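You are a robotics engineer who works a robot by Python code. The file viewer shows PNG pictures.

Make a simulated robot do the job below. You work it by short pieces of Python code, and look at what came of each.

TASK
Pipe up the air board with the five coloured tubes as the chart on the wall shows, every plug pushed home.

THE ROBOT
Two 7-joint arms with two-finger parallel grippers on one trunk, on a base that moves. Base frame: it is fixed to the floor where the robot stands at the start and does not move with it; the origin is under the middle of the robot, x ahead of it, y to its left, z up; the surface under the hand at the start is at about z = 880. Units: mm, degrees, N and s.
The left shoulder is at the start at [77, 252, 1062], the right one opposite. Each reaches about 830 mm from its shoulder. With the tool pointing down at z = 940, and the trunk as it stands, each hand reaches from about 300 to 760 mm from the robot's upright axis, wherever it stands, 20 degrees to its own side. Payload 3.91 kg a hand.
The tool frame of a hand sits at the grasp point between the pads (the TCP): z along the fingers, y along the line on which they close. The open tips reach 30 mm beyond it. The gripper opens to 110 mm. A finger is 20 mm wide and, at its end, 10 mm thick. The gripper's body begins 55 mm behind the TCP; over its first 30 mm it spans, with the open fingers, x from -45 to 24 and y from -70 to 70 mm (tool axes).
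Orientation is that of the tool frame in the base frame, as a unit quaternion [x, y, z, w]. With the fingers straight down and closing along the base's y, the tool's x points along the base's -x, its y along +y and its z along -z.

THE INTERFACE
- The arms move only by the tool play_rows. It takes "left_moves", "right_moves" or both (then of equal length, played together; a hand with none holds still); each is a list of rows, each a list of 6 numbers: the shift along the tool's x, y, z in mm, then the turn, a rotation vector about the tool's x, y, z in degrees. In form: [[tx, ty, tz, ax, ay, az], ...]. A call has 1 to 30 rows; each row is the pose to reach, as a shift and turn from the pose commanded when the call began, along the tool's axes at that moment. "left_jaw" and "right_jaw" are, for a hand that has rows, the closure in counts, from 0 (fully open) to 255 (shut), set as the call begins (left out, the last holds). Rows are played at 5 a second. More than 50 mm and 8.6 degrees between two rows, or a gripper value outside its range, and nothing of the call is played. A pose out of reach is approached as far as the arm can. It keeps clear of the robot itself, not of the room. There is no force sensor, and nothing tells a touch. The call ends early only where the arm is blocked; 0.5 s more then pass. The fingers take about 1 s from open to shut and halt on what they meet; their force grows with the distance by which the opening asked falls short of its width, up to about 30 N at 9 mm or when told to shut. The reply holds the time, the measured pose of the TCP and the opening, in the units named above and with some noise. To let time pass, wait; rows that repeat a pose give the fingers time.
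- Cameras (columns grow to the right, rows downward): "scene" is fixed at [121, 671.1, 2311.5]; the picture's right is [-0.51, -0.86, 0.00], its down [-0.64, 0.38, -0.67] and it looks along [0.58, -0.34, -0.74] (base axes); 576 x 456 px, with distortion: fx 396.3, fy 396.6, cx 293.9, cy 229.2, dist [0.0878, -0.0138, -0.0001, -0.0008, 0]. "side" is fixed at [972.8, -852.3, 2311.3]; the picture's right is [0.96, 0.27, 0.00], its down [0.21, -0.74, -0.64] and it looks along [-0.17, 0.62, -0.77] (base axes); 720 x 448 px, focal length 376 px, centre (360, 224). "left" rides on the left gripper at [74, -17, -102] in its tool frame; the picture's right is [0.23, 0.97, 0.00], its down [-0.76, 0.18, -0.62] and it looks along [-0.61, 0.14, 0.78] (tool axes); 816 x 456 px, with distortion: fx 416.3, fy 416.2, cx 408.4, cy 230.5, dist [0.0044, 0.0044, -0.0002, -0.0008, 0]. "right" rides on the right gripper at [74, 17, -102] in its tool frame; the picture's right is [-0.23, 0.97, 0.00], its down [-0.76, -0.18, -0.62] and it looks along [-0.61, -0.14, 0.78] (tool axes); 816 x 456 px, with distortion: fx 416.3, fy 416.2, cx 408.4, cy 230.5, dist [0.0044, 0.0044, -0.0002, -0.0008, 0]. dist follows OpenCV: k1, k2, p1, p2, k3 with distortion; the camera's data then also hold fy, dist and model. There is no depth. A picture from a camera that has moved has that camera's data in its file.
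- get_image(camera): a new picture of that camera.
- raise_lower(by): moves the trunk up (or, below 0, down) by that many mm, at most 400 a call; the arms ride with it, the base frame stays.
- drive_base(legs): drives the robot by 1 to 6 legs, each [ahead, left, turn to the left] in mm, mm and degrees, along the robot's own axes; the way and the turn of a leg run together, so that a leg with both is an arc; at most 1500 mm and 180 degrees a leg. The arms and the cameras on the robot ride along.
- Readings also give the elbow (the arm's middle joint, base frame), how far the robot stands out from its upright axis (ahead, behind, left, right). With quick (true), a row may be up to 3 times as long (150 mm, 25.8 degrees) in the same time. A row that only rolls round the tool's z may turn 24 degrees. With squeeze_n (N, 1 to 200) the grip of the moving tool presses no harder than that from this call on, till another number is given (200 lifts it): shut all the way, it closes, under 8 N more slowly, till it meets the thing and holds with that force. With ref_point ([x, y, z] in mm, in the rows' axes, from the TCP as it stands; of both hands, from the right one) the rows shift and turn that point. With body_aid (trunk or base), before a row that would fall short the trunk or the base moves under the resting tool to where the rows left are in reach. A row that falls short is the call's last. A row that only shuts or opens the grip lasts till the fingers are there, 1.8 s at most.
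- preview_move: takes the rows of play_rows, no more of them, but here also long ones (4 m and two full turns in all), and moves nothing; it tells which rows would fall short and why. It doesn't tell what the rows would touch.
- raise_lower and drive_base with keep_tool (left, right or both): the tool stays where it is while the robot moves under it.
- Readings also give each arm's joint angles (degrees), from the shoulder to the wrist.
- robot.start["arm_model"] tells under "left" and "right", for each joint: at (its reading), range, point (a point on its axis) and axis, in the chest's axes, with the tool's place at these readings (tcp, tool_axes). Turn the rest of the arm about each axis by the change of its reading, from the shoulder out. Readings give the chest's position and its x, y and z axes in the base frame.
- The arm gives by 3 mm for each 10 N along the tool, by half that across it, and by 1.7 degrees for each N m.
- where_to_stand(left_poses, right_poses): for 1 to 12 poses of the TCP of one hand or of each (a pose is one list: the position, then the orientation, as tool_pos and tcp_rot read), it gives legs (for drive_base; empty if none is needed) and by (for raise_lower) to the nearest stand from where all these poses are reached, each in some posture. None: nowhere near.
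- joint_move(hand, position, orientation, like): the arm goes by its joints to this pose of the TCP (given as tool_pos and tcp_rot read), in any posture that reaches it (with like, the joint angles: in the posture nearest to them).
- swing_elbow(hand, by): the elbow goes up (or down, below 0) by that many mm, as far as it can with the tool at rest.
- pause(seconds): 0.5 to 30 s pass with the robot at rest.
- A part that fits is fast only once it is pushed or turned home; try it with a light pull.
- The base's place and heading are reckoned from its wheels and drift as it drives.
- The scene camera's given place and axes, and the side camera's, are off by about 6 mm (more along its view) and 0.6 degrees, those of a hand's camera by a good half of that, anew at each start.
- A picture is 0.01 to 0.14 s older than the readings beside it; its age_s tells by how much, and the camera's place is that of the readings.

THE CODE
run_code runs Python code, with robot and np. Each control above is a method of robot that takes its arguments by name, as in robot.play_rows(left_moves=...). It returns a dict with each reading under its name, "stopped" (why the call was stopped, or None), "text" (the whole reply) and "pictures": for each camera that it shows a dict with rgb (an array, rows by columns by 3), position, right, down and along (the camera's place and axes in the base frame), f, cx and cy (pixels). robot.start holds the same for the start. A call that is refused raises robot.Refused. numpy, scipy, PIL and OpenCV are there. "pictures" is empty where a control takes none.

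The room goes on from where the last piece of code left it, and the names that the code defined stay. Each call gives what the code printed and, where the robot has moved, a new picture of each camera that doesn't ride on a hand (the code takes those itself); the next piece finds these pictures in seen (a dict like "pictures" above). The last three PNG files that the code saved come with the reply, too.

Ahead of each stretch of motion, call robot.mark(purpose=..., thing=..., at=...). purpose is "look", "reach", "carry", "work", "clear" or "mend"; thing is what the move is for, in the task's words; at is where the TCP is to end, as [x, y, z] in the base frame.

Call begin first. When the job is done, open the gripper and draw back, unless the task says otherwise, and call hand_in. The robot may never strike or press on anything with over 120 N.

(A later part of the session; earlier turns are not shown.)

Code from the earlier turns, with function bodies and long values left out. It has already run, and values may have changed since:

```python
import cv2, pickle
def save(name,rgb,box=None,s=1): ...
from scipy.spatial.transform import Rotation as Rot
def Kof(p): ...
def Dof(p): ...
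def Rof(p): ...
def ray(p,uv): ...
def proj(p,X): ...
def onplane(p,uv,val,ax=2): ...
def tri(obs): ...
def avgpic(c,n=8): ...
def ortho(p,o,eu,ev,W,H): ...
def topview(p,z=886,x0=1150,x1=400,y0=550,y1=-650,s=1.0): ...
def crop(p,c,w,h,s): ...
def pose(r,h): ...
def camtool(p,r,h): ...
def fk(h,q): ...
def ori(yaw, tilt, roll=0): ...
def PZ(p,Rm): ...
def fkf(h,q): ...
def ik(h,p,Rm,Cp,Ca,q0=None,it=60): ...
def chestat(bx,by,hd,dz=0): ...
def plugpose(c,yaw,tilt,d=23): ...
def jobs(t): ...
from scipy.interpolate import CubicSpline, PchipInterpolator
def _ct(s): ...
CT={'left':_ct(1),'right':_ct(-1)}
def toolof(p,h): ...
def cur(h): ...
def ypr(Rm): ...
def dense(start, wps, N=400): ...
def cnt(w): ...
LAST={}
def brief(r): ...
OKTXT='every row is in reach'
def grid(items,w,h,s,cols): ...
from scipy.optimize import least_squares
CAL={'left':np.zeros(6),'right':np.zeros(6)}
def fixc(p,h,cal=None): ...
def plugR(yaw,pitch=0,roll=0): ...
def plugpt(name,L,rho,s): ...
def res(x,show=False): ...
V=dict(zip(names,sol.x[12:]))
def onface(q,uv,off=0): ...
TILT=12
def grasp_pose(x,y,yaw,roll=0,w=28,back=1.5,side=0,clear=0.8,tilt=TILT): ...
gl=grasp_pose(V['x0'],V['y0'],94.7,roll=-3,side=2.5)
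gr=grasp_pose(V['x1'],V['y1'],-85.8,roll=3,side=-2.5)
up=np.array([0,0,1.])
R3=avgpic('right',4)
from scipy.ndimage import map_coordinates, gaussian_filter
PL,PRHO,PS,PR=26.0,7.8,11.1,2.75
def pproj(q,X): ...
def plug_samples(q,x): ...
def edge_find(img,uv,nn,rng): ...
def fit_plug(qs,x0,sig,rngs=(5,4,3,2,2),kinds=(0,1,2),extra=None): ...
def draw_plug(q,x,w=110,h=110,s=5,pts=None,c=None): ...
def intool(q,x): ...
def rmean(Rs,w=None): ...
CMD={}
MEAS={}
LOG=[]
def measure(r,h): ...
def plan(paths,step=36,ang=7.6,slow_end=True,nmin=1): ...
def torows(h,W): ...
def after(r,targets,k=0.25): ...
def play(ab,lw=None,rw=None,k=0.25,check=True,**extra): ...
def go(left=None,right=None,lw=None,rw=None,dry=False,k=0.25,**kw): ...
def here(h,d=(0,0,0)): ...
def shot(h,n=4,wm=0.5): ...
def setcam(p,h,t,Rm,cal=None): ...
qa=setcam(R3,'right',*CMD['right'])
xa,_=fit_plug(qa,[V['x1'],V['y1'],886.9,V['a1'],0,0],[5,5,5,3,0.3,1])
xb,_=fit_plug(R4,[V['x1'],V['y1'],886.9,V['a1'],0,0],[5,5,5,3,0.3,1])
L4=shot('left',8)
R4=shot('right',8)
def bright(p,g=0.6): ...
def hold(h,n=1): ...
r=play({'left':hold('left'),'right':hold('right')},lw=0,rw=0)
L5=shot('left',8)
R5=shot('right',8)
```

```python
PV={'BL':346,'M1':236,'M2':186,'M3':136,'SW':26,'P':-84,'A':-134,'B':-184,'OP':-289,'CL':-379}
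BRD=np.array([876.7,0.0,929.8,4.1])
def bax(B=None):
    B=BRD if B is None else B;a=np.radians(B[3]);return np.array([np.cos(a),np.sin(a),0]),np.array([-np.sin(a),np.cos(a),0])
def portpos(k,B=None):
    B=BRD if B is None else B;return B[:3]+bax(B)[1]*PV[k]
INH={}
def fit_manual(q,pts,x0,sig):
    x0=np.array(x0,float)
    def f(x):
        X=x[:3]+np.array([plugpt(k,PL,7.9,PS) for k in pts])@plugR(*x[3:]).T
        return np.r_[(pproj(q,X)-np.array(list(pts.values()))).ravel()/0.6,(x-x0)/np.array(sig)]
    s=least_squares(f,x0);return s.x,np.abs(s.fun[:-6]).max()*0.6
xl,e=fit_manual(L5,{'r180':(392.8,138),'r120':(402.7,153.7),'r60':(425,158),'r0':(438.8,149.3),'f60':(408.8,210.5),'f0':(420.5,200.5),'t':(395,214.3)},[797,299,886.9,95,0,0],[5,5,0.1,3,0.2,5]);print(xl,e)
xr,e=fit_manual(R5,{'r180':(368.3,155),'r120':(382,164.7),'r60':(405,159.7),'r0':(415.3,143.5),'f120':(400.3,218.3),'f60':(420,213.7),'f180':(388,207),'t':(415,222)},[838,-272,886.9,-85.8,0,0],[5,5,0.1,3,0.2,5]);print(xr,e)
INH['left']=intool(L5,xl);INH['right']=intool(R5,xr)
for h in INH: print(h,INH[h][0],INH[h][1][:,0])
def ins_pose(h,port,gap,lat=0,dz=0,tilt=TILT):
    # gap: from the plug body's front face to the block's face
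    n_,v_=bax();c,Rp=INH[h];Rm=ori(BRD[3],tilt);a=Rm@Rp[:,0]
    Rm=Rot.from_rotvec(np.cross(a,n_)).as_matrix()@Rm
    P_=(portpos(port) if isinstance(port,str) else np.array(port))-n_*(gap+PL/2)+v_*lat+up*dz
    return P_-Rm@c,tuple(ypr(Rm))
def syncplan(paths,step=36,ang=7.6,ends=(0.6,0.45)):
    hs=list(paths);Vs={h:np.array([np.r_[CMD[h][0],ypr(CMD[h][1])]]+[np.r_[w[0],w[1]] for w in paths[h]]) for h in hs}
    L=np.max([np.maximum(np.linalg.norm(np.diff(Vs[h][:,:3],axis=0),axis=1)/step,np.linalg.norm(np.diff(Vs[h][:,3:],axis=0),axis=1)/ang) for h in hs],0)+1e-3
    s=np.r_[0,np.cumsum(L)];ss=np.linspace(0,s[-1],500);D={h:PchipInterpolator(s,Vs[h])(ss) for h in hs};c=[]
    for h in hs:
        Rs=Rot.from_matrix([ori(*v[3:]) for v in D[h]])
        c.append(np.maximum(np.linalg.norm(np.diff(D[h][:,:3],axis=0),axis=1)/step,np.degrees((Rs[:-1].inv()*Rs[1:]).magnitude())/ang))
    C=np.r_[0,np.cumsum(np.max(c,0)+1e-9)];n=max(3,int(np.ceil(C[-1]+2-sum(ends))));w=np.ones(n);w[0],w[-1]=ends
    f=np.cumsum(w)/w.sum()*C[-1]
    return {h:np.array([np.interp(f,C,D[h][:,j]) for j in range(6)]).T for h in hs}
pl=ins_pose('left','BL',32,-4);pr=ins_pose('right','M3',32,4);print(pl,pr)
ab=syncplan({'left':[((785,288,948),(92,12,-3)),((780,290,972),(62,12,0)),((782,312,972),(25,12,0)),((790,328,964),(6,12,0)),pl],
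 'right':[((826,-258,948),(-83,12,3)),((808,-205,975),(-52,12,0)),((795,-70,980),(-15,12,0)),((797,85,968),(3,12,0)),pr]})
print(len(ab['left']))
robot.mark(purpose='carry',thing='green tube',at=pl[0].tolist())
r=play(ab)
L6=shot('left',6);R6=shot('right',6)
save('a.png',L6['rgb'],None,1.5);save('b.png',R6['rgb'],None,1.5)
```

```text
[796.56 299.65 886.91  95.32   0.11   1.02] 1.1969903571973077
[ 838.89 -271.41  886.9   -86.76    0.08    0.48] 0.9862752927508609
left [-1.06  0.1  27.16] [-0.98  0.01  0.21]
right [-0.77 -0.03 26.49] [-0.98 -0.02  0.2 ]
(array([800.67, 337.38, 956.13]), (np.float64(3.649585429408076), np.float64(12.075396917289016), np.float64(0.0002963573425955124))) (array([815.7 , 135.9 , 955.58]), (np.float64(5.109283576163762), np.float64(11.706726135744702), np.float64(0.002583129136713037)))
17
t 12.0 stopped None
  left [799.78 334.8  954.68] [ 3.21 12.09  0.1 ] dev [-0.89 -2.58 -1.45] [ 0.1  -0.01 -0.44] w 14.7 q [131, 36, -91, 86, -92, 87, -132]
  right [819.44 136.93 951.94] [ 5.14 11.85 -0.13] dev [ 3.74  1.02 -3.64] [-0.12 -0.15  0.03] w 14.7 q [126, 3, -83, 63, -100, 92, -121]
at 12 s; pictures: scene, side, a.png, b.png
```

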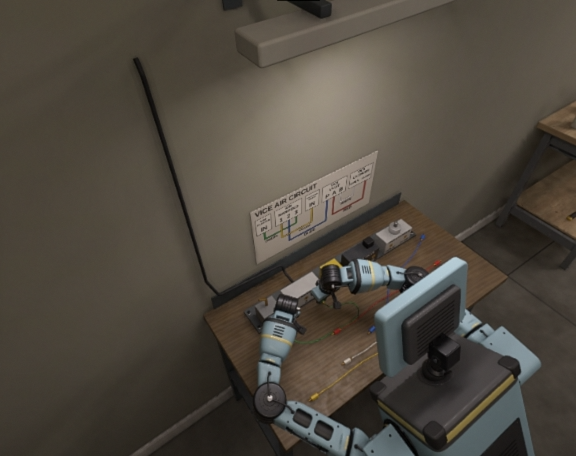

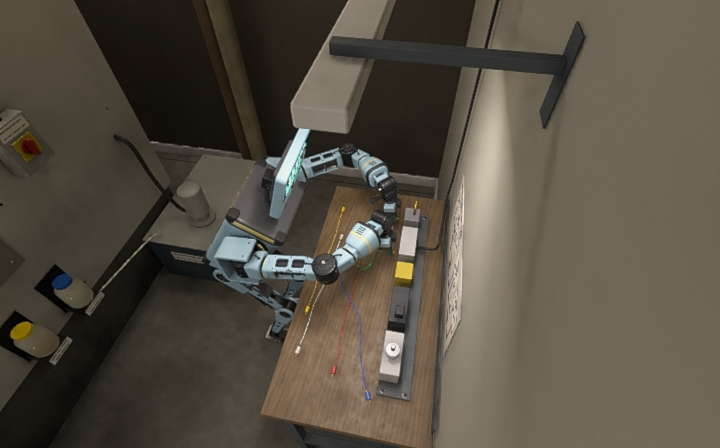

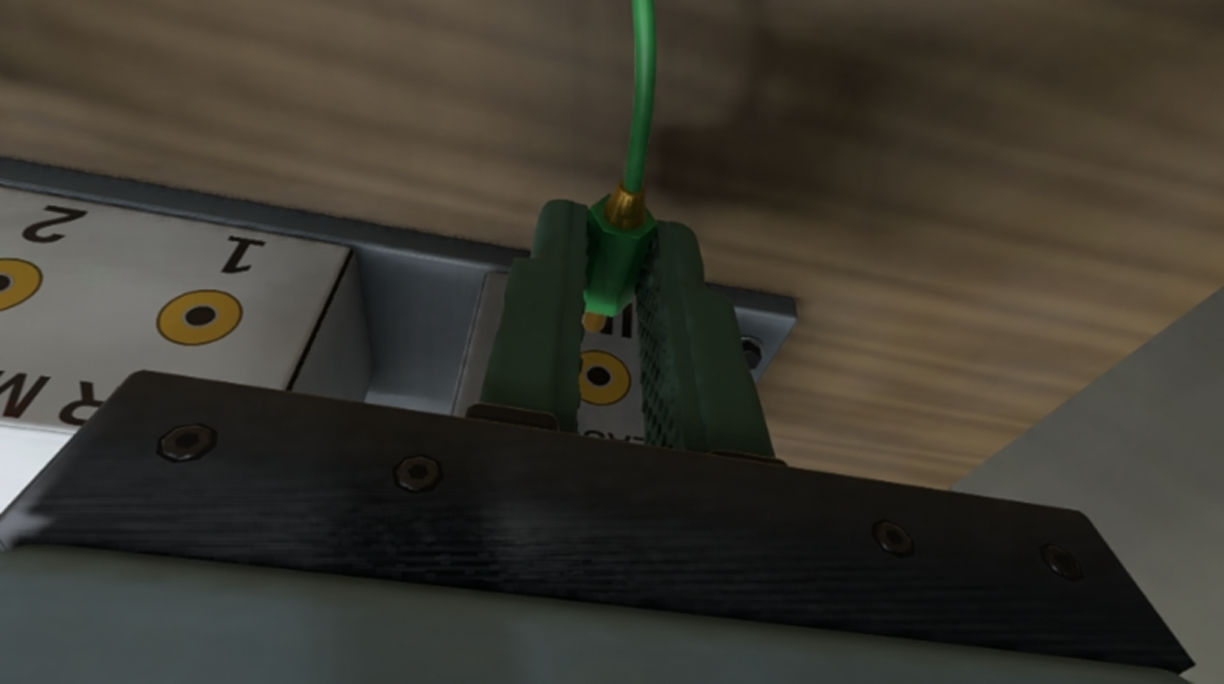

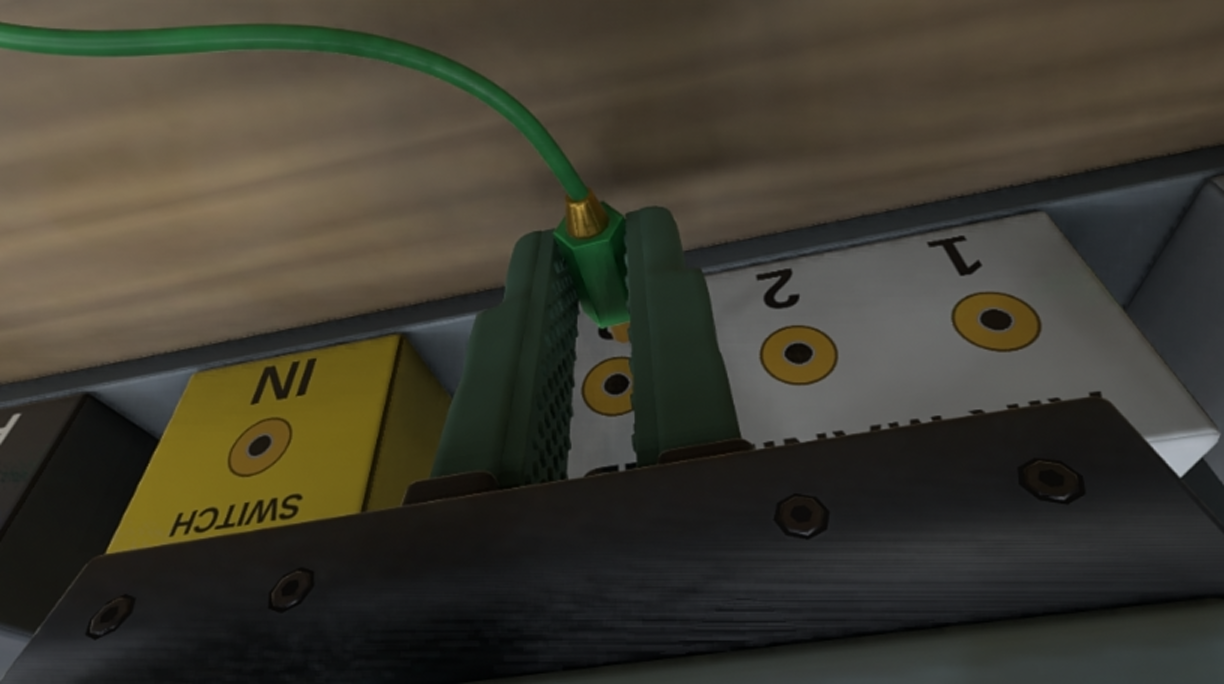

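```python
RO,RI=10.0,3.5
def gripmask(q,w):
    m=np.zeros(q['rgb'].shape[:2],np.uint8)
    def box(x,y,z):
        X=np.array([[a,b,c] for a in x for b in y for c in z],float)@q['R'].T+q['T']
        cv2.fillConvexPoly(m,cv2.convexHull(pproj(q,X).round().astype(np.int32)),1)
    for s in (-1,1):
        box((-10.5,10.5),(s*(w/2-0.2),s*(w/2+12)),(0,30.5));box((-11,11),(s*(w/2-0.2),s*(w/2+16)),(-56,6));box((-12,24),(s*(w/2),s*(w/2+17)),(-65,-52))
    box((-45,24.5),(-56,56),(-76,-55))
    return cv2.dilate(m,np.ones((3,3),np.uint8))
def ringpts(B,k,rad,dv=0,n=36):
    n_,v_=bax(B);a=np.linspace(0,2*np.pi,n,endpoint=False)
    return portpos(k,B)+dv*v_+rad*(np.cos(a)[:,None]*v_+np.sin(a)[:,None]*up),-np.sin(a)[:,None]*v_+np.cos(a)[:,None]*up
def find_holes(q,w,ports,B0,search=25):
    # coarse: template of the ring's look (brass annulus, dark hole)
    m=gripmask(q,w);img=q['rgb'].astype(float);out={}
    br=np.clip((img[...,0]-img[...,2])/(img.sum(2)+30),0,0.3);lum=np.log(gaussian_filter(img.sum(2),0.7)+20)
    for k in ports:
        c=pproj(q,portpos(k,B0))[0]
        if (portpos(k,B0)-q['position'])@q['along']<30 or not(-5<c[0]<821 and -5<c[1]<461): continue
        A=pproj(q,np.vstack([ringpts(B0,k,r_,n=16)[0] for r_ in (5.5,8)]));Hh=pproj(q,np.vstack([ringpts(B0,k,r_,n=8)[0] for r_ in (0.8,2.2)]))
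        best=(0,None)
        for dx in range(-search,search+1):
            for dy in range(-search,search+1):
                a=np.round(A+[dx,dy]).astype(int);hh=np.round(Hh+[dx,dy]).astype(int)
                if hh.min()<0 or hh[:,0].max()>815 or hh[:,1].max()>455: continue
                a=a[(a[:,0]>=0)&(a[:,0]<816)&(a[:,1]>=0)&(a[:,1]<456)];a=a[m[a[:,1],a[:,0]]==0];hh=hh[m[hh[:,1],hh[:,0]]==0]
                if len(a)<14 or len(hh)<10: continue
                s=max(br[a[:,1],a[:,0]].mean()-br[hh[:,1],hh[:,0]].mean(),0)*max(lum[a[:,1],a[:,0]].mean()-lum[hh[:,1],hh[:,0]].mean(),0)
                if s>best[0]: best=(s,c+[dx,dy])
        if best[0]>0.06: out[k]=best[1]
    return out
def refine_port(q,w,k,B0,uv0):
    m=gripmask(q,w);img=gaussian_filter(np.sqrt(q['rgb'].astype(float))*16,(0.6,0.6,0));c=pproj(q,portpos(k,B0))[0]
    x=np.r_[uv0-c,1,1];rings=[]
    for rad in (RO,RI):
        P_,T_=ringpts(B0,k,rad);u=pproj(q,P_);t=pproj(q,P_+0.1*T_)-u;t/=np.linalg.norm(t,axis=1,keepdims=True);rings.append((u-c,np.c_[t[:,1],-t[:,0]]))
    for rng in (3,2,2):
        ob=[]
        for i,(u,nn) in enumerate(rings):
            uv=c+x[:2]+u*x[2+i];off,ok,sg=edge_find(img,uv,nn,rng);ii=np.round(uv).astype(int)
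            ok&=(ii[:,0]>2)&(ii[:,0]<813)&(ii[:,1]>2)&(ii[:,1]<453);ok[ok]&=m[ii[ok,1],ii[ok,0]]==0;ok&=sg>4
            ob.append((u[ok],nn[ok],(uv+nn*off[:,None])[ok]))
        f=lambda x:np.r_[np.concatenate([((c+x[:2]+u*x[2+i]-e)*nn).sum(1) for i,(u,nn,e) in enumerate(ob)]),(x[2:]-1)*[8,2]]
        x=least_squares(f,x,loss='cauchy',f_scale=0.4).x
    return c+x[:2],x[2:],sum(len(o[0]) for o in ob)
def see_ports(q,w,ports=None,B0=None,search=14,verbose=True):
    B0=BRD if B0 is None else B0;out={}
    for k,uv in find_holes(q,w,ports or list(PV),B0,search).items():
        c,sc,n=refine_port(q,w,k,B0,uv)
        if n>=30: out[k]=c
        if verbose: print('  ',k,c,'scale',sc,'n',n,'shift',c-pproj(q,portpos(k,B0))[0])
    return out
def fit_board(q,obs,B0=None,sig=(10,10,3,1)):
    B0=BRD.copy() if B0 is None else B0
    f=lambda B:np.r_[np.concatenate([pproj(q,portpos(k,B))[0]-uv for k,uv in obs.items()])/0.4,(B-B0)/np.array(sig)]
    s=least_squares(f,B0);return s.x,s.fun[:-4]*0.4,np.sqrt(np.diag(np.linalg.inv(s.jac.T@s.jac)))
for h in ('left','right'): CMD[h]=(0.15*CMD[h][0]+0.85*MEAS[h][0],CMD[h][1])
L6=setcam(L6,'left',CMD['left'][0],MEAS['left'][1]);R6=setcam(R6,'right',CMD['right'][0],MEAS['right'][1])
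OB={}
for h,q in (('left',L6),('right',R6)):
    print(h);OB[h]=see_ports(q,14.7);B,e,sd=fit_board(q,OB[h]);print(B,e,sd,{k:portpos(k,B) for k in OB[h]})
save('a.png',np.hstack([crop(bright(L6),(408,200),100,170,6),crop(bright(R6),(404,203),100,170,6)]))
```

```text
left
   BL [398.57 250.43] scale [1.01 0.94] n 51 shift [-1.8  0.4]
   M1 [133.13 210.34] scale [1.01 0.96] n 72 shift [-4.05  1.19]
[877.9   -0.87 930.95   4.46] [-0.01  0.02  0.01 -0.03] [1.01 0.14 0.25 0.2 ] {'BL': array([851.02, 344.09, 930.95]), 'M1': array([859.57, 234.42, 930.95])}
right
   M1 [663.22 212.98] scale [1.02 0.98] n 72 shift [ 0.67 -0.22]
   M2 [531.78 235.32] scale [1.02 0.98] n 72 shift [-0.77  0.21]
   M3 [410.47 256.  ] scale [1.02 0.97] n 42 shift [-1.98  0.65]
   SW [172.79 296.84] scale [1.03 0.96] n 72 shift [-3.58  1.69]
[875.88  -0.72 931.04   4.32] [ 0.09 -0.05 -0.08  0.08 -0.06  0.11  0.05 -0.16] [0.26 0.09 0.14 0.09] {'M1': array([858.13, 234.61, 931.04]), 'M2': array([861.89, 184.76, 931.04]), 'M3': array([865.65, 134.9 , 931.04]), 'SW': array([873.93,  25.21, 931.04])}
at 12 s; pictures: a.png
```

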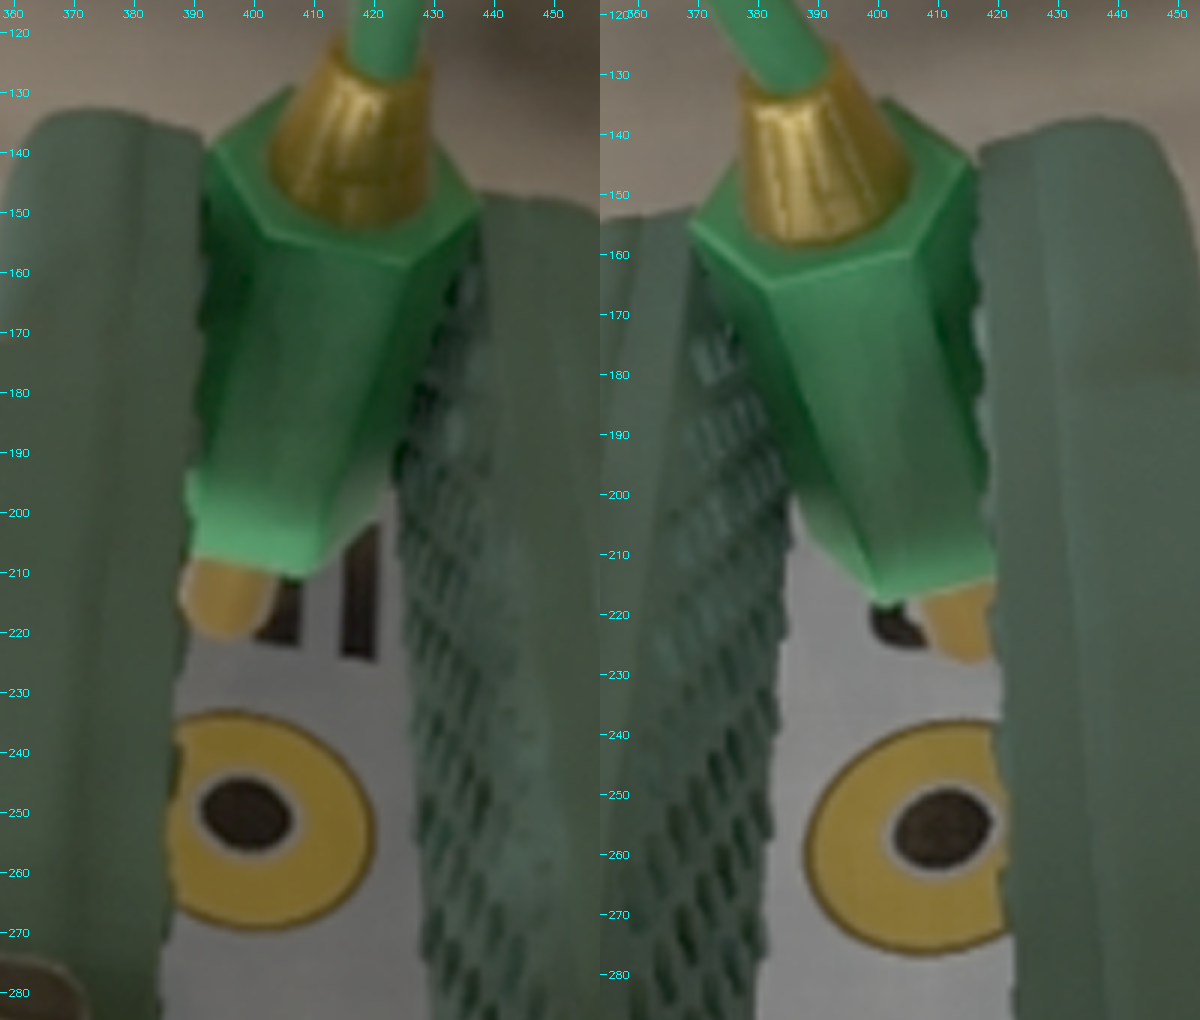

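```python
BH={h:fit_board(q,OB[h])[0] for h,q in (('left',L6),('right',R6))}
BRD=np.array([876.5,-0.8,931.0,4.35])
CMD['left']=(L6['T'],L6['R']);CMD['right']=(R6['T'],R6['R'])
TP={'left':portpos('BL',BH['left']),'right':portpos('M3',BH['right'])}
def row(p): return np.r_[p[0],p[1]]
def insrows(h,gaps,**kw): return np.array([row(ins_pose(h,TP[h],g,**kw)) for g in gaps])
robot.mark(purpose='work',thing='green tube plugs into the ports',at=ins_pose('left',TP['left'],0)[0].tolist())
r=play({h:insrows(h,[23,17,13,10]) for h in TP},k=0)
L7=shot('left',6,0);R7=shot('right',6,0)
def relport(h,q,port,w=14.7):
    ob=see_ports(q,w,B0=BH[h],search=8,verbose=False);B,e,sd=fit_board(q,ob,BH[h],sig=(3,3,3,0.15))
    c,Rp=INH[h];tip=q['T']+q['R']@(c+Rp[:,0]*PL/2);n_,v_=bax();d=tip-portpos(port,B)
    print(h,list(ob),'front face rel. port: gap %.1f lat %.1f dz %.1f'%(-d@n_,d@v_,d[2]),'res',np.abs(e).max().round(2));return B
relport('left',L7,'BL');relport('right',R7,'M3')
save('a.png',np.hstack([crop(bright(L7),(408,190),100,150,6),crop(bright(R7),(404,193),100,150,6)]))
```

```text
t 13.2 stopped None
  left [819.88 340.69 956.61] [ 4.13 11.77  0.1 ] dev [-1.51 -1.1  -0.67] [0.08 0.31 0.23] w 14.7 q [131, 34, -91, 79, -92, 87, -135]
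  right [833.23 131.62 959.3 ] [ 5.25 11.57  0.01] dev [-3.38 -0.98  2.47] [-0.01  0.14 -0.11] w 14.7 q [127, 2, -83, 58, -99, 92, -125]
left ['M1'] front face rel. port: gap 10.2 lat -0.0 dz -0.3 res 0.0
right ['M1', 'M2', 'SW'] front face rel. port: gap 12.4 lat -0.4 dz 2.2 res 0.05
at 13 s; pictures: scene, side, a.png
```

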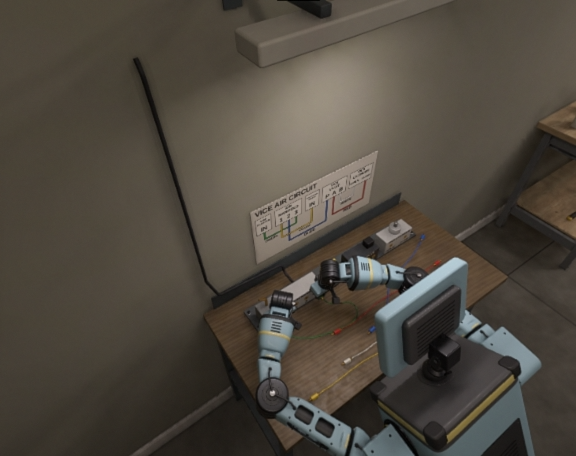

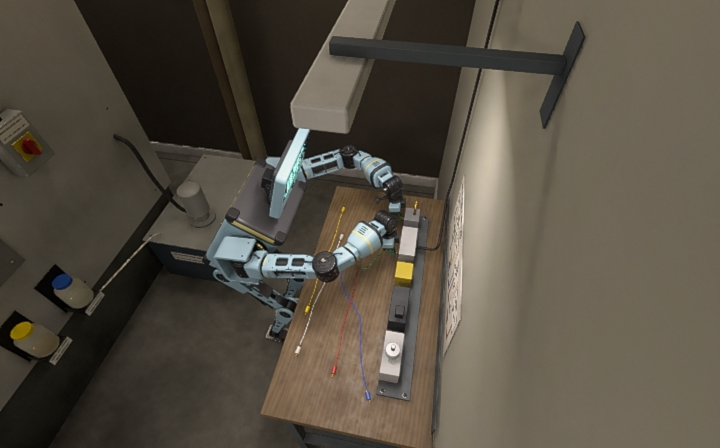

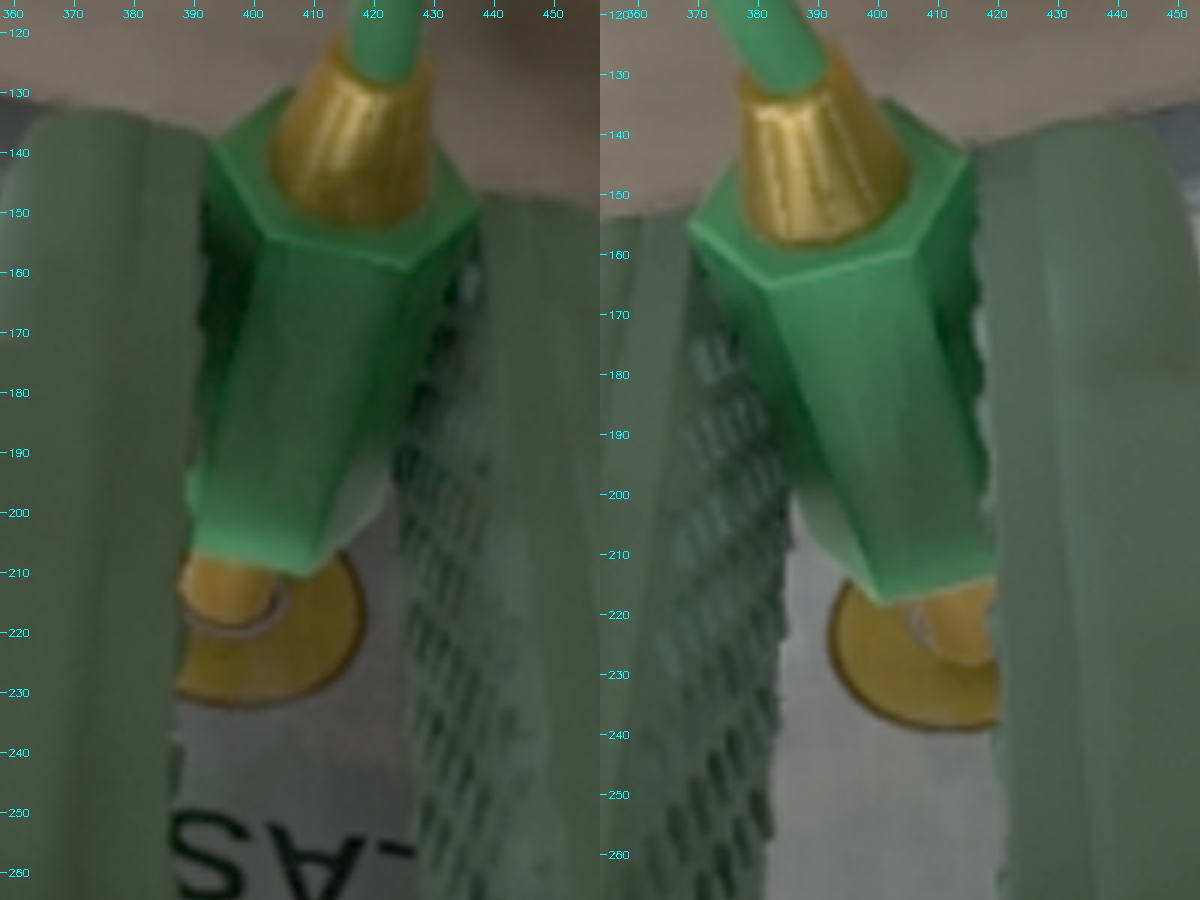

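```python
BH['right']=relport('right',R7,'M3');TP['right']=portpos('M3',BH['right'])
ab={'left':insrows('left',[7,4,1,-1,-2.5]),'right':insrows('right',[13,12.5,11,9.5,8])}
r=play(ab,k=0)
L8=shot('left',6,0);R8=shot('right',6,0)
relport('left',L8,'BL');relport('right',R8,'M3')
save('a.png',np.hstack([crop(bright(L8),(408,190),100,150,6),crop(bright(R8),(404,193),100,150,6)]))
```

```text
right ['M1', 'M2', 'SW'] front face rel. port: gap 12.4 lat -0.4 dz 2.2 res 0.05
t 14.6 stopped None
  left [830.66 342.52 957.48] [ 3.81 11.28 -0.09] dev [-3.2  -0.22  0.19] [-0.14  0.78 -0.09] w 14.7 q [130, 32, -90, 75, -92, 87, -138]
  right [838.23 132.29 955.68] [ 5.11 11.61 -0.02] dev [-2.79 -1.01  1.04] [-0.03  0.09 -0.25] w 14.7 q [127, 1, -83, 56, -100, 92, -126]
left ['M1'] front face rel. port: gap -0.8 lat -0.7 dz -1.0 res 0.01
right ['M1', 'M2', 'SW'] front face rel. port: gap 8.4 lat -0.3 dz -0.0 res 0.1
at 15 s; pictures: scene, side, a.png
```

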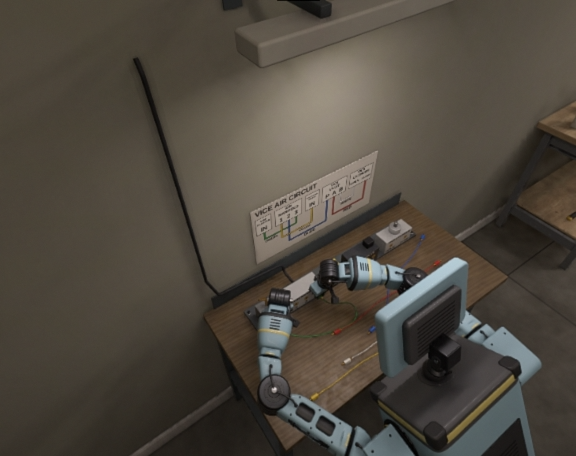

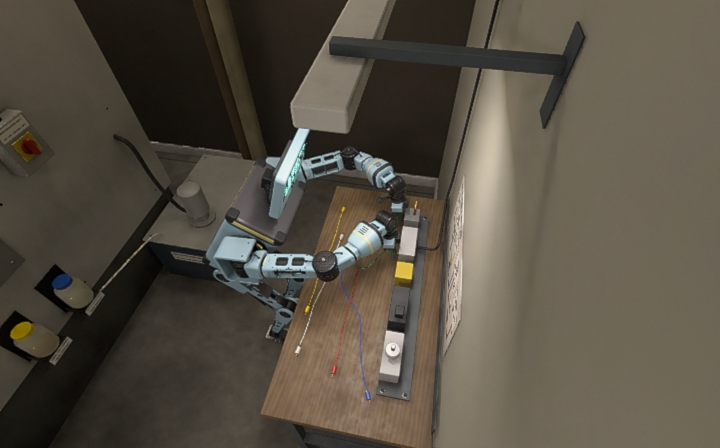

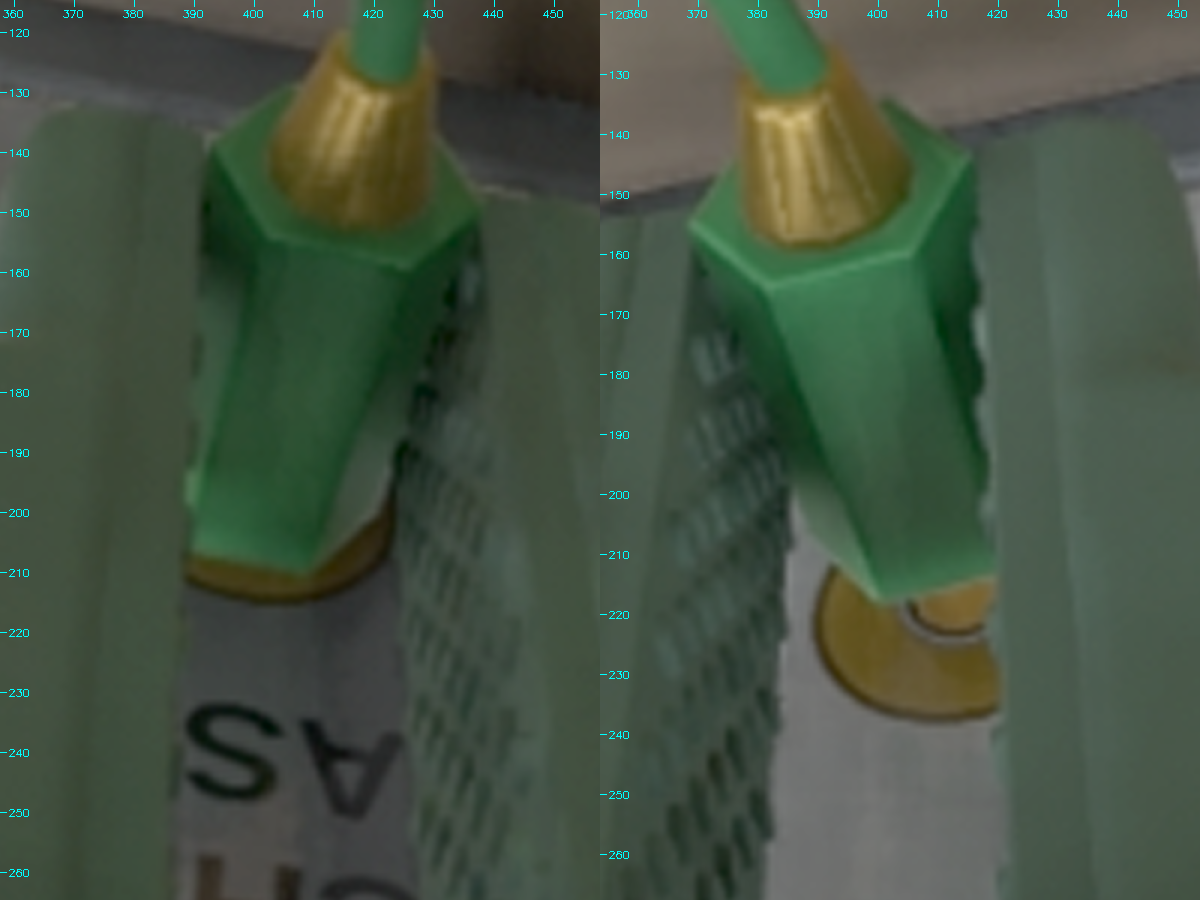

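```python
ab={'left':insrows('left',[-2.5,-2.5,-3,-3.5,-4]),'right':insrows('right',[5,2,-0.5,-2.5,-4])}
r=play(ab,k=0)
L9=shot('left',6,0);R9=shot('right',6,0)
relport('left',L9,'BL');relport('right',R9,'M3')
def plugworld(q,h):
    c,Rp=INH[h];Rw=q['R']@Rp;e=Rot.from_matrix(Rw).as_euler('ZYX',degrees=True);return np.r_[q['T']+q['R']@c,e[0],-e[1],e[2]]
def seatview(q,h,s=8,gap=0,w=75,hh=75):
    x=plugworld(q,h);Rw=plugR(*x[3:]);a=np.linspace(0,np.pi,19)
    f=x[:3]+Rw[:,0]*(PL/2+gap);v=np.cross(up,Rw[:,0])
    return draw_plug(bright(q),x,w,hh,s,pts=f+10.15*(np.cos(a)[:,None]*v+np.sin(a)[:,None]*np.cross(Rw[:,0],v)),c=pproj(q,f)[0]+[0,3])
save('a.png',np.vstack([np.hstack([seatview(L8,'left'),seatview(R8,'right',gap=8.4)]),np.hstack([seatview(L9,'left'),seatview(R9,'right')])]))
```

```text
t 16.0 stopped None
  left [831.01 342.56 957.52] [ 3.8  11.28 -0.11] dev [-4.34 -0.29  0.23] [-0.17  0.79 -0.1 ] w 14.7 q [130, 32, -90, 74, -92, 87, -138]
  right [847.49 133.2  957.11] [ 5.15 11.11 -0.19] dev [-5.49 -1.    2.47] [-0.25  0.58 -0.21] w 14.7 q [127, -1, -83, 51, -99, 92, -129]
left ['M1'] front face rel. port: gap -1.6 lat -1.1 dz -1.3 res 0.02
right ['M1', 'M2', 'SW'] front face rel. port: gap -0.2 lat -0.4 dz 0.1 res 0.4
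at 16 s; pictures: scene, side, a.png
```

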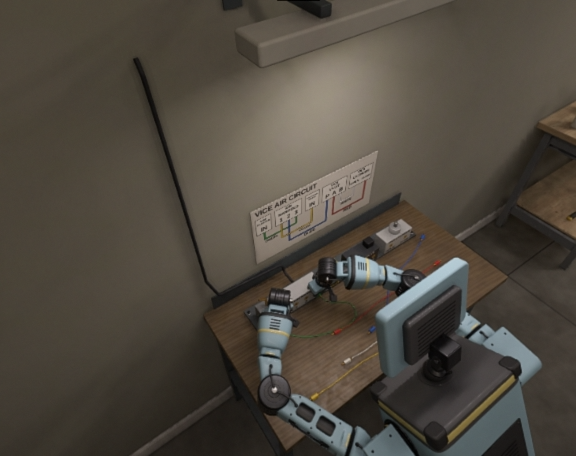

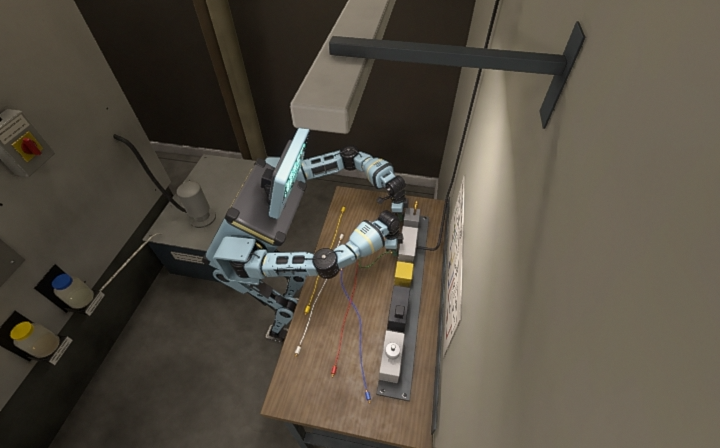

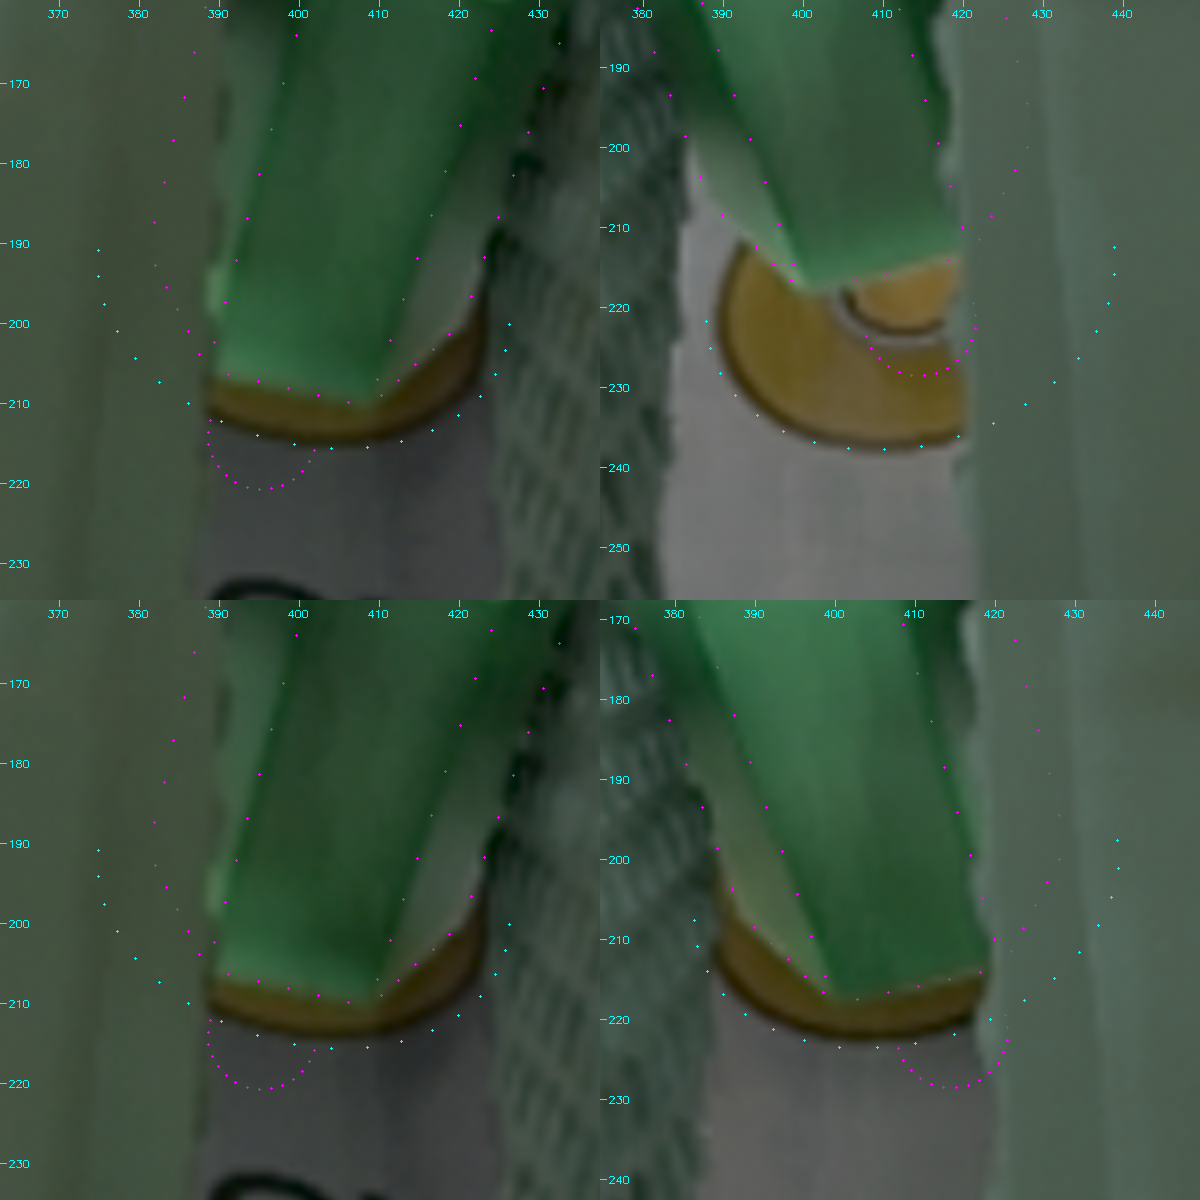

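```python
robot.mark(purpose='work',thing='light pull on the green plugs',at=ins_pose('left',TP['left'],1.5)[0].tolist())
r=play({h:insrows(h,[-1,1.5]) for h in TP},k=0)
L10=shot('left',6,0);R10=shot('right',6,0)
relport('left',L10,'BL');relport('right',R10,'M3')
save('a.png',np.hstack([seatview(L10,'left'),seatview(R10,'right')]))
S2=avgpic('scene',6);D2=avgpic('side',6)
save('b.png',np.vstack([topview(S2,x0=1000,x1=450),topview(D2,x0=1000,x1=450)]))
```

```text
t 16.9 stopped None
  left [830.77 342.96 956.86] [ 3.97 11.91 -0.14] dev [ 0.9   0.52 -0.42] [-0.15  0.16  0.07] w 14.7 q [130, 33, -90, 76, -92, 87, -137]
  right [846.93 133.57 956.74] [ 4.99 11.83 -0.1 ] dev [-0.57 -0.22  2.1 ] [-0.09 -0.13 -0.37] w 14.7 q [127, 0, -83, 54, -100, 91, -128]
left ['M1'] front face rel. port: gap 0.2 lat 0.6 dz 0.7 res 0.01
right ['M1', 'M2', 'SW'] front face rel. port: gap -0.2 lat -0.3 dz 0.0 res 0.17
at 17 s; pictures: scene, side, a.png, b.png
```

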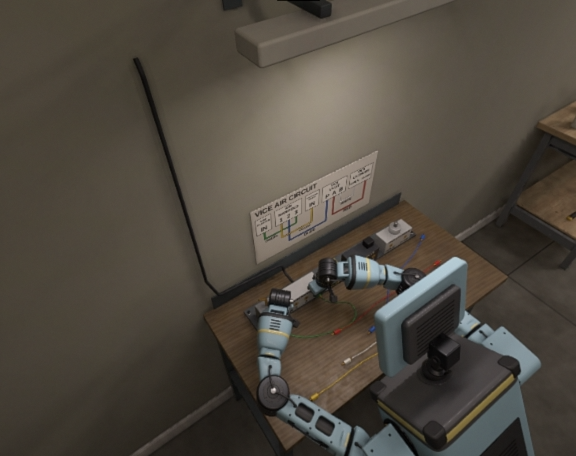

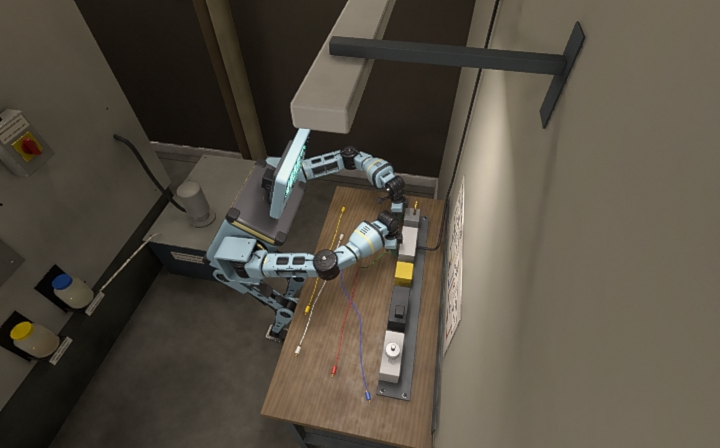

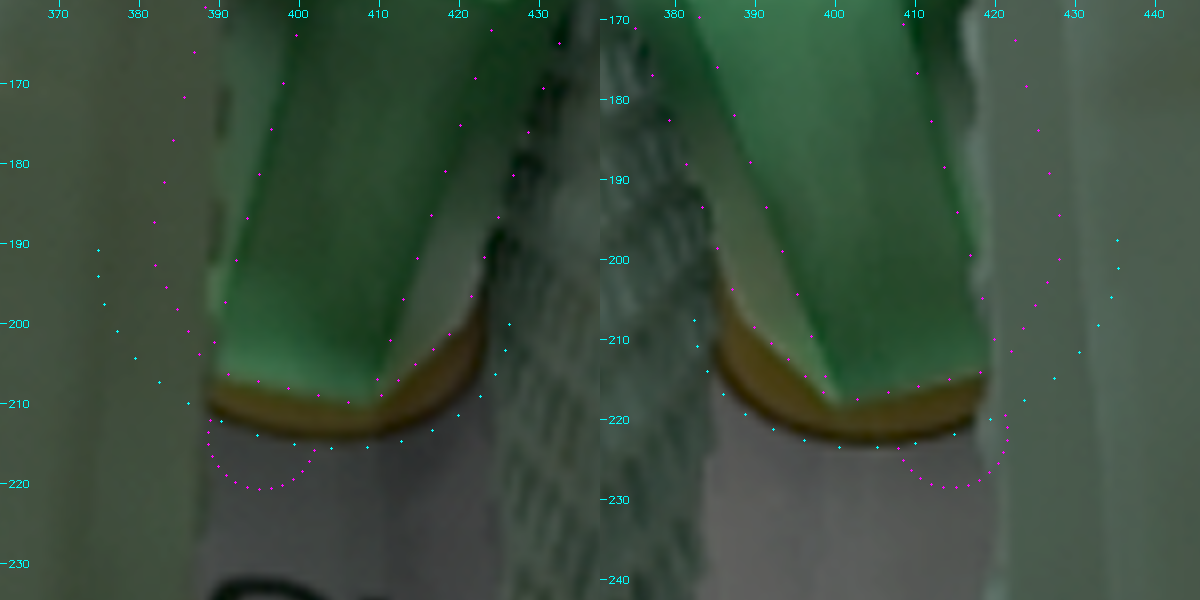

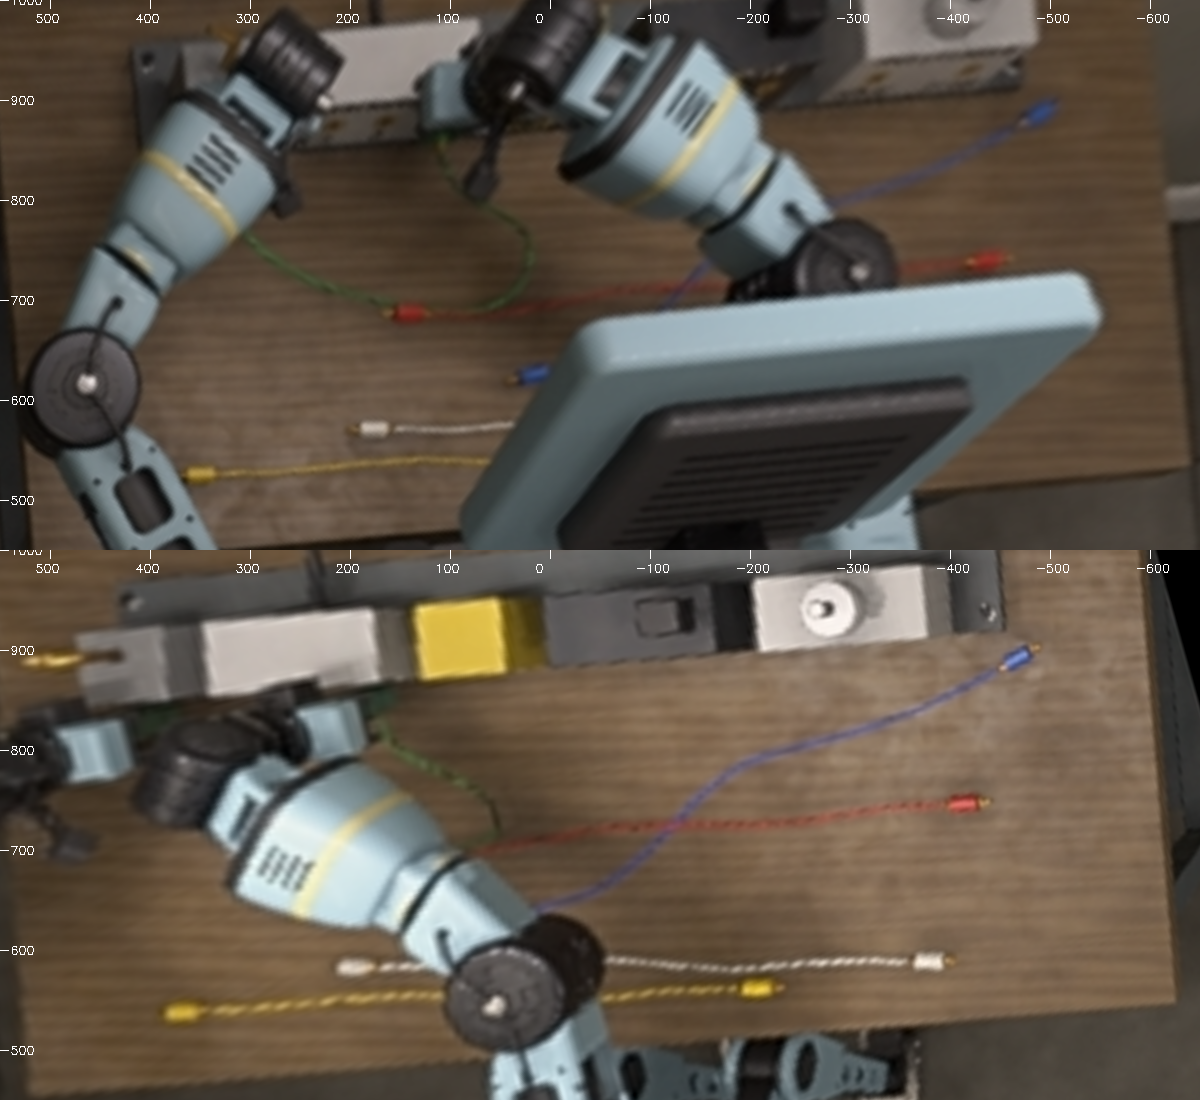

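```python
def jobs2():
    ins=lambda k:plugpose(portpos(k)-bax()[0]*9,4.35,12,26)
    g=lambda x,y,a:plugpose((x,y,887),a,12,26)
    return {'R':[('left',g(692,146,93)),('right',g(740,-420,-87)),('left',ins('A')),('right',ins('CL'))],
     'W':[('left',g(574,188,91)),('right',g(581,-390,-89)),('left',ins('B')),('right',ins('OP'))],
     'B':[('left',g(630,25,100)),('right',g(885,-475,-63)),('left',ins('M2')),('right',ins('P'))],
     'Y':[('left',g(530,360,92)),('right',g(554,-212,-88)),('left',ins('M1')),('right',ins('SW'))]}
J=jobs2()
for k,xs,ys in (('R',(190,215),(-200,-240,-280)),('W',(170,190,215),(-200,-240,-280)),('B',(170,200),(-100,-60,-20)),('Y',(130,160,190),(0,50,100))):
    for bx in xs:
      s=''
      for by in ys:
        Cp,Ca=chestat(bx,by,4.6,0);s+=' |y%4d:'%by
        for h,(p,Rm) in J[k]:
            q,e,mg,pts=ik(h,p,Rm,Cp,Ca,it=40);s+=' %3d(%3d)'%(mg,q[3]) if e<2 else '   x%02d   '%min(e,99)
      print(k,bx,s)
print(LAST['robot x, y, heading'],LAST['chest position'],LAST['chest axes'],LAST['trunk travel left (down, up)'])
save('a.png',crop(S2,(335,325),70,50,14))
```

```text
R 190  |y-200:  19(100)  19( 99)  18( 37)  25( 63) |y-240:  18( 99)  20( 97)  25( 45)  25( 60) |y-280:  18( 97)  20( 94)  27( 50)  25( 57)
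R 215  |y-200:  18(107)  19(105)  24( 52)  25( 72) |y-240:  18(105)  20(103)  26( 57)  25( 70) |y-280:  17(103)  20(100)  26( 61)  25( 67)
W 170  |y-200:  15(122)  15(128)   x25     25( 49) |y-240:  14(119)  18(125)   x07     25( 43) |y-280:  14(116)  21(121)  14( 22)  21( 33)
W 190  |y-200:  14(126)  11(132)   x02     25( 59) |y-240:  13(123)  14(129)  15( 32)  25( 53) |y-280:  13(120)  18(125)  22( 41)  25( 46)
W 215  |y-200:  12(131)   7(136)  14( 39)  25( 68) |y-240:  12(128)  10(133)  22( 48)  25( 63) |y-280:  12(124)  14(129)  26( 54)  25( 57)
B 170  |y-100:  22(101)  22( 48)  23( 57)  20( 36) |y -60:  22( 97)  22( 44)  27( 57)  25( 47) |y -20:  22( 92)  23( 38)  27( 56)  25( 54)
B 200  |y-100:  22(108)  21( 62)  26( 69)  25( 53) |y -60:  23(104)  21( 59)  26( 69)  25( 60) |y -20:  23( 98)  22( 55)  26( 68)  25( 66)
Y 130  |y   0:  16(123)  16(127)  17( 36)   x17    |y  50:  17(125)  15(128)  20( 33)  17( 21) |y 100:  19(124)  14(129)  18( 24)  22( 38)
Y 160  |y   0:  13(130)  10(133)  27( 54)  17( 32) |y  50:  12(131)   9(134)  27( 52)  25( 46) |y 100:  13(130)   8(135)  27( 48)  25( 54)
Y 190  |y   0:   7(136)   5(138)  26( 66)  25( 50) |y  50:   6(137)   3(140)  26( 65)  25( 59) |y 100:   7(136)   2(141)  26( 61)  25( 66)
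[198.4, 77.0, 4.5] [258.6, 81.1, 1075.8] [[0.8445, 0.0663, -0.5314], [-0.078, 0.997, 0.0003], [0.5298, 0.0412, 0.8471]] [-328.0, 186.0]
at 17 s; pictures: a.png
```

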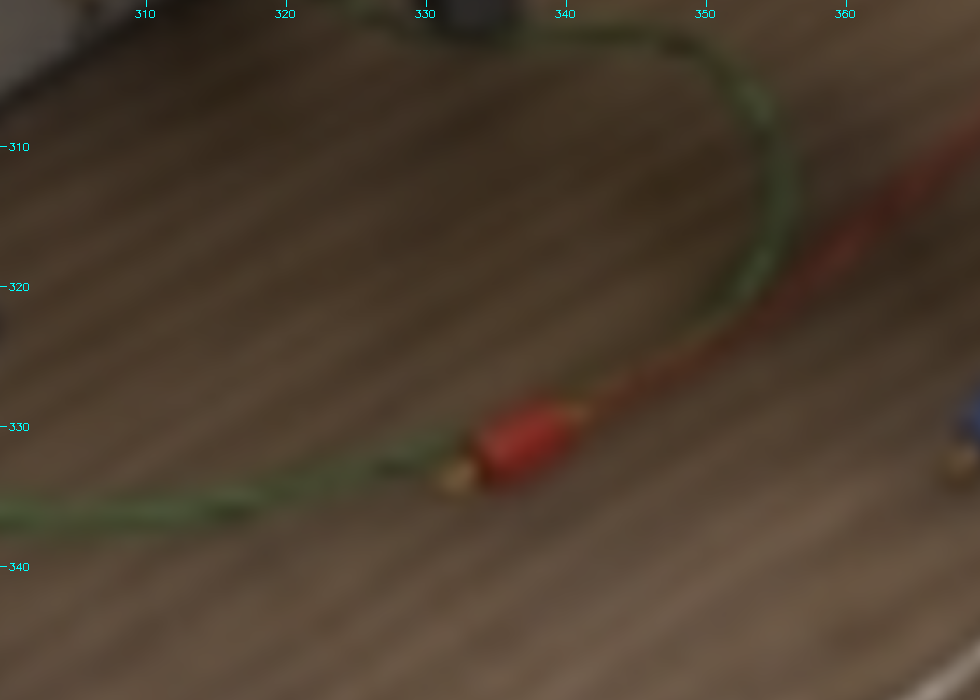

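```python
def resync(h): CMD[h]=MEAS[h]
def off(h,back,upz,lat=0,yaw=None):
    n_,v_=bax();e=ypr(CMD[h][1])
    if yaw is not None: e=np.array([yaw,TILT,0])
    return (CMD[h][0]-back*n_+lat*v_+upz*up,tuple(e))
def drive(legs):
    r=robot.drive_base(legs=legs);LAST.update({k_:v for k_,v in r.items() if k_!='pictures'})
    print(r['stopped'],r['time_s'],r['robot x, y, heading'],r['chest position'])
    for h in ('left','right'):
        MEAS[h]=measure(r,h);CMD[h]=MEAS[h];print(' ',h,MEAS[h][0],ypr(MEAS[h][1]))
    return r
ab=syncplan({'left':[off('left',6,18),off('left',50,32,8,25),((692,400,978),(93,12,0))],'right':[off('right',6,18),off('right',50,32,-25,-15),((731,-60,978),(-87,12,0))]},ends=(0.4,0.5))
ab={h:np.vstack([hold(h),ab[h]]) for h in ab};print(len(ab['left']))
robot.mark(purpose='clear',thing='green tube',at=[692,400,978])
r=play(ab,lw=30,rw=30,k=0.8)
robot.mark(purpose='reach',thing='red tube plugs',at=[697,58,978])
r=drive([[-20,-341,0]])
L11=shot('left',4);R11=shot('right',4)
save('a.png',L11['rgb'],None,1.5);save('b.png',R11['rgb'],None,1.5)
```

```text
15
t 20.6 stopped None
  left [691.18 401.6  978.19] [93.47 12.01 -0.12] dev [-0.82  1.6   0.19] [ 0.02 -0.12  0.47] w 30.7 q [138, 48, -93, 102, -86, 105, -38]
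  right [729.54 -60.99 979.13] [-87.24  12.14   0.07] dev [-1.46 -0.99  1.13] [-0.13 -0.08 -0.24] w 30.4 q [141, 32, -98, 97, -79, 101, -25]
None 23.9 [204.8, -258.5, 4.4] [260.8, -251.9, 1073.6]
  left [695.6   67.9  979.36] [93.34 12.05 -0.04]
  right [ 733.08 -395.02  979.81] [-87.16  12.1    0.06]
at 24 s; pictures: scene, side, a.png, b.png
```

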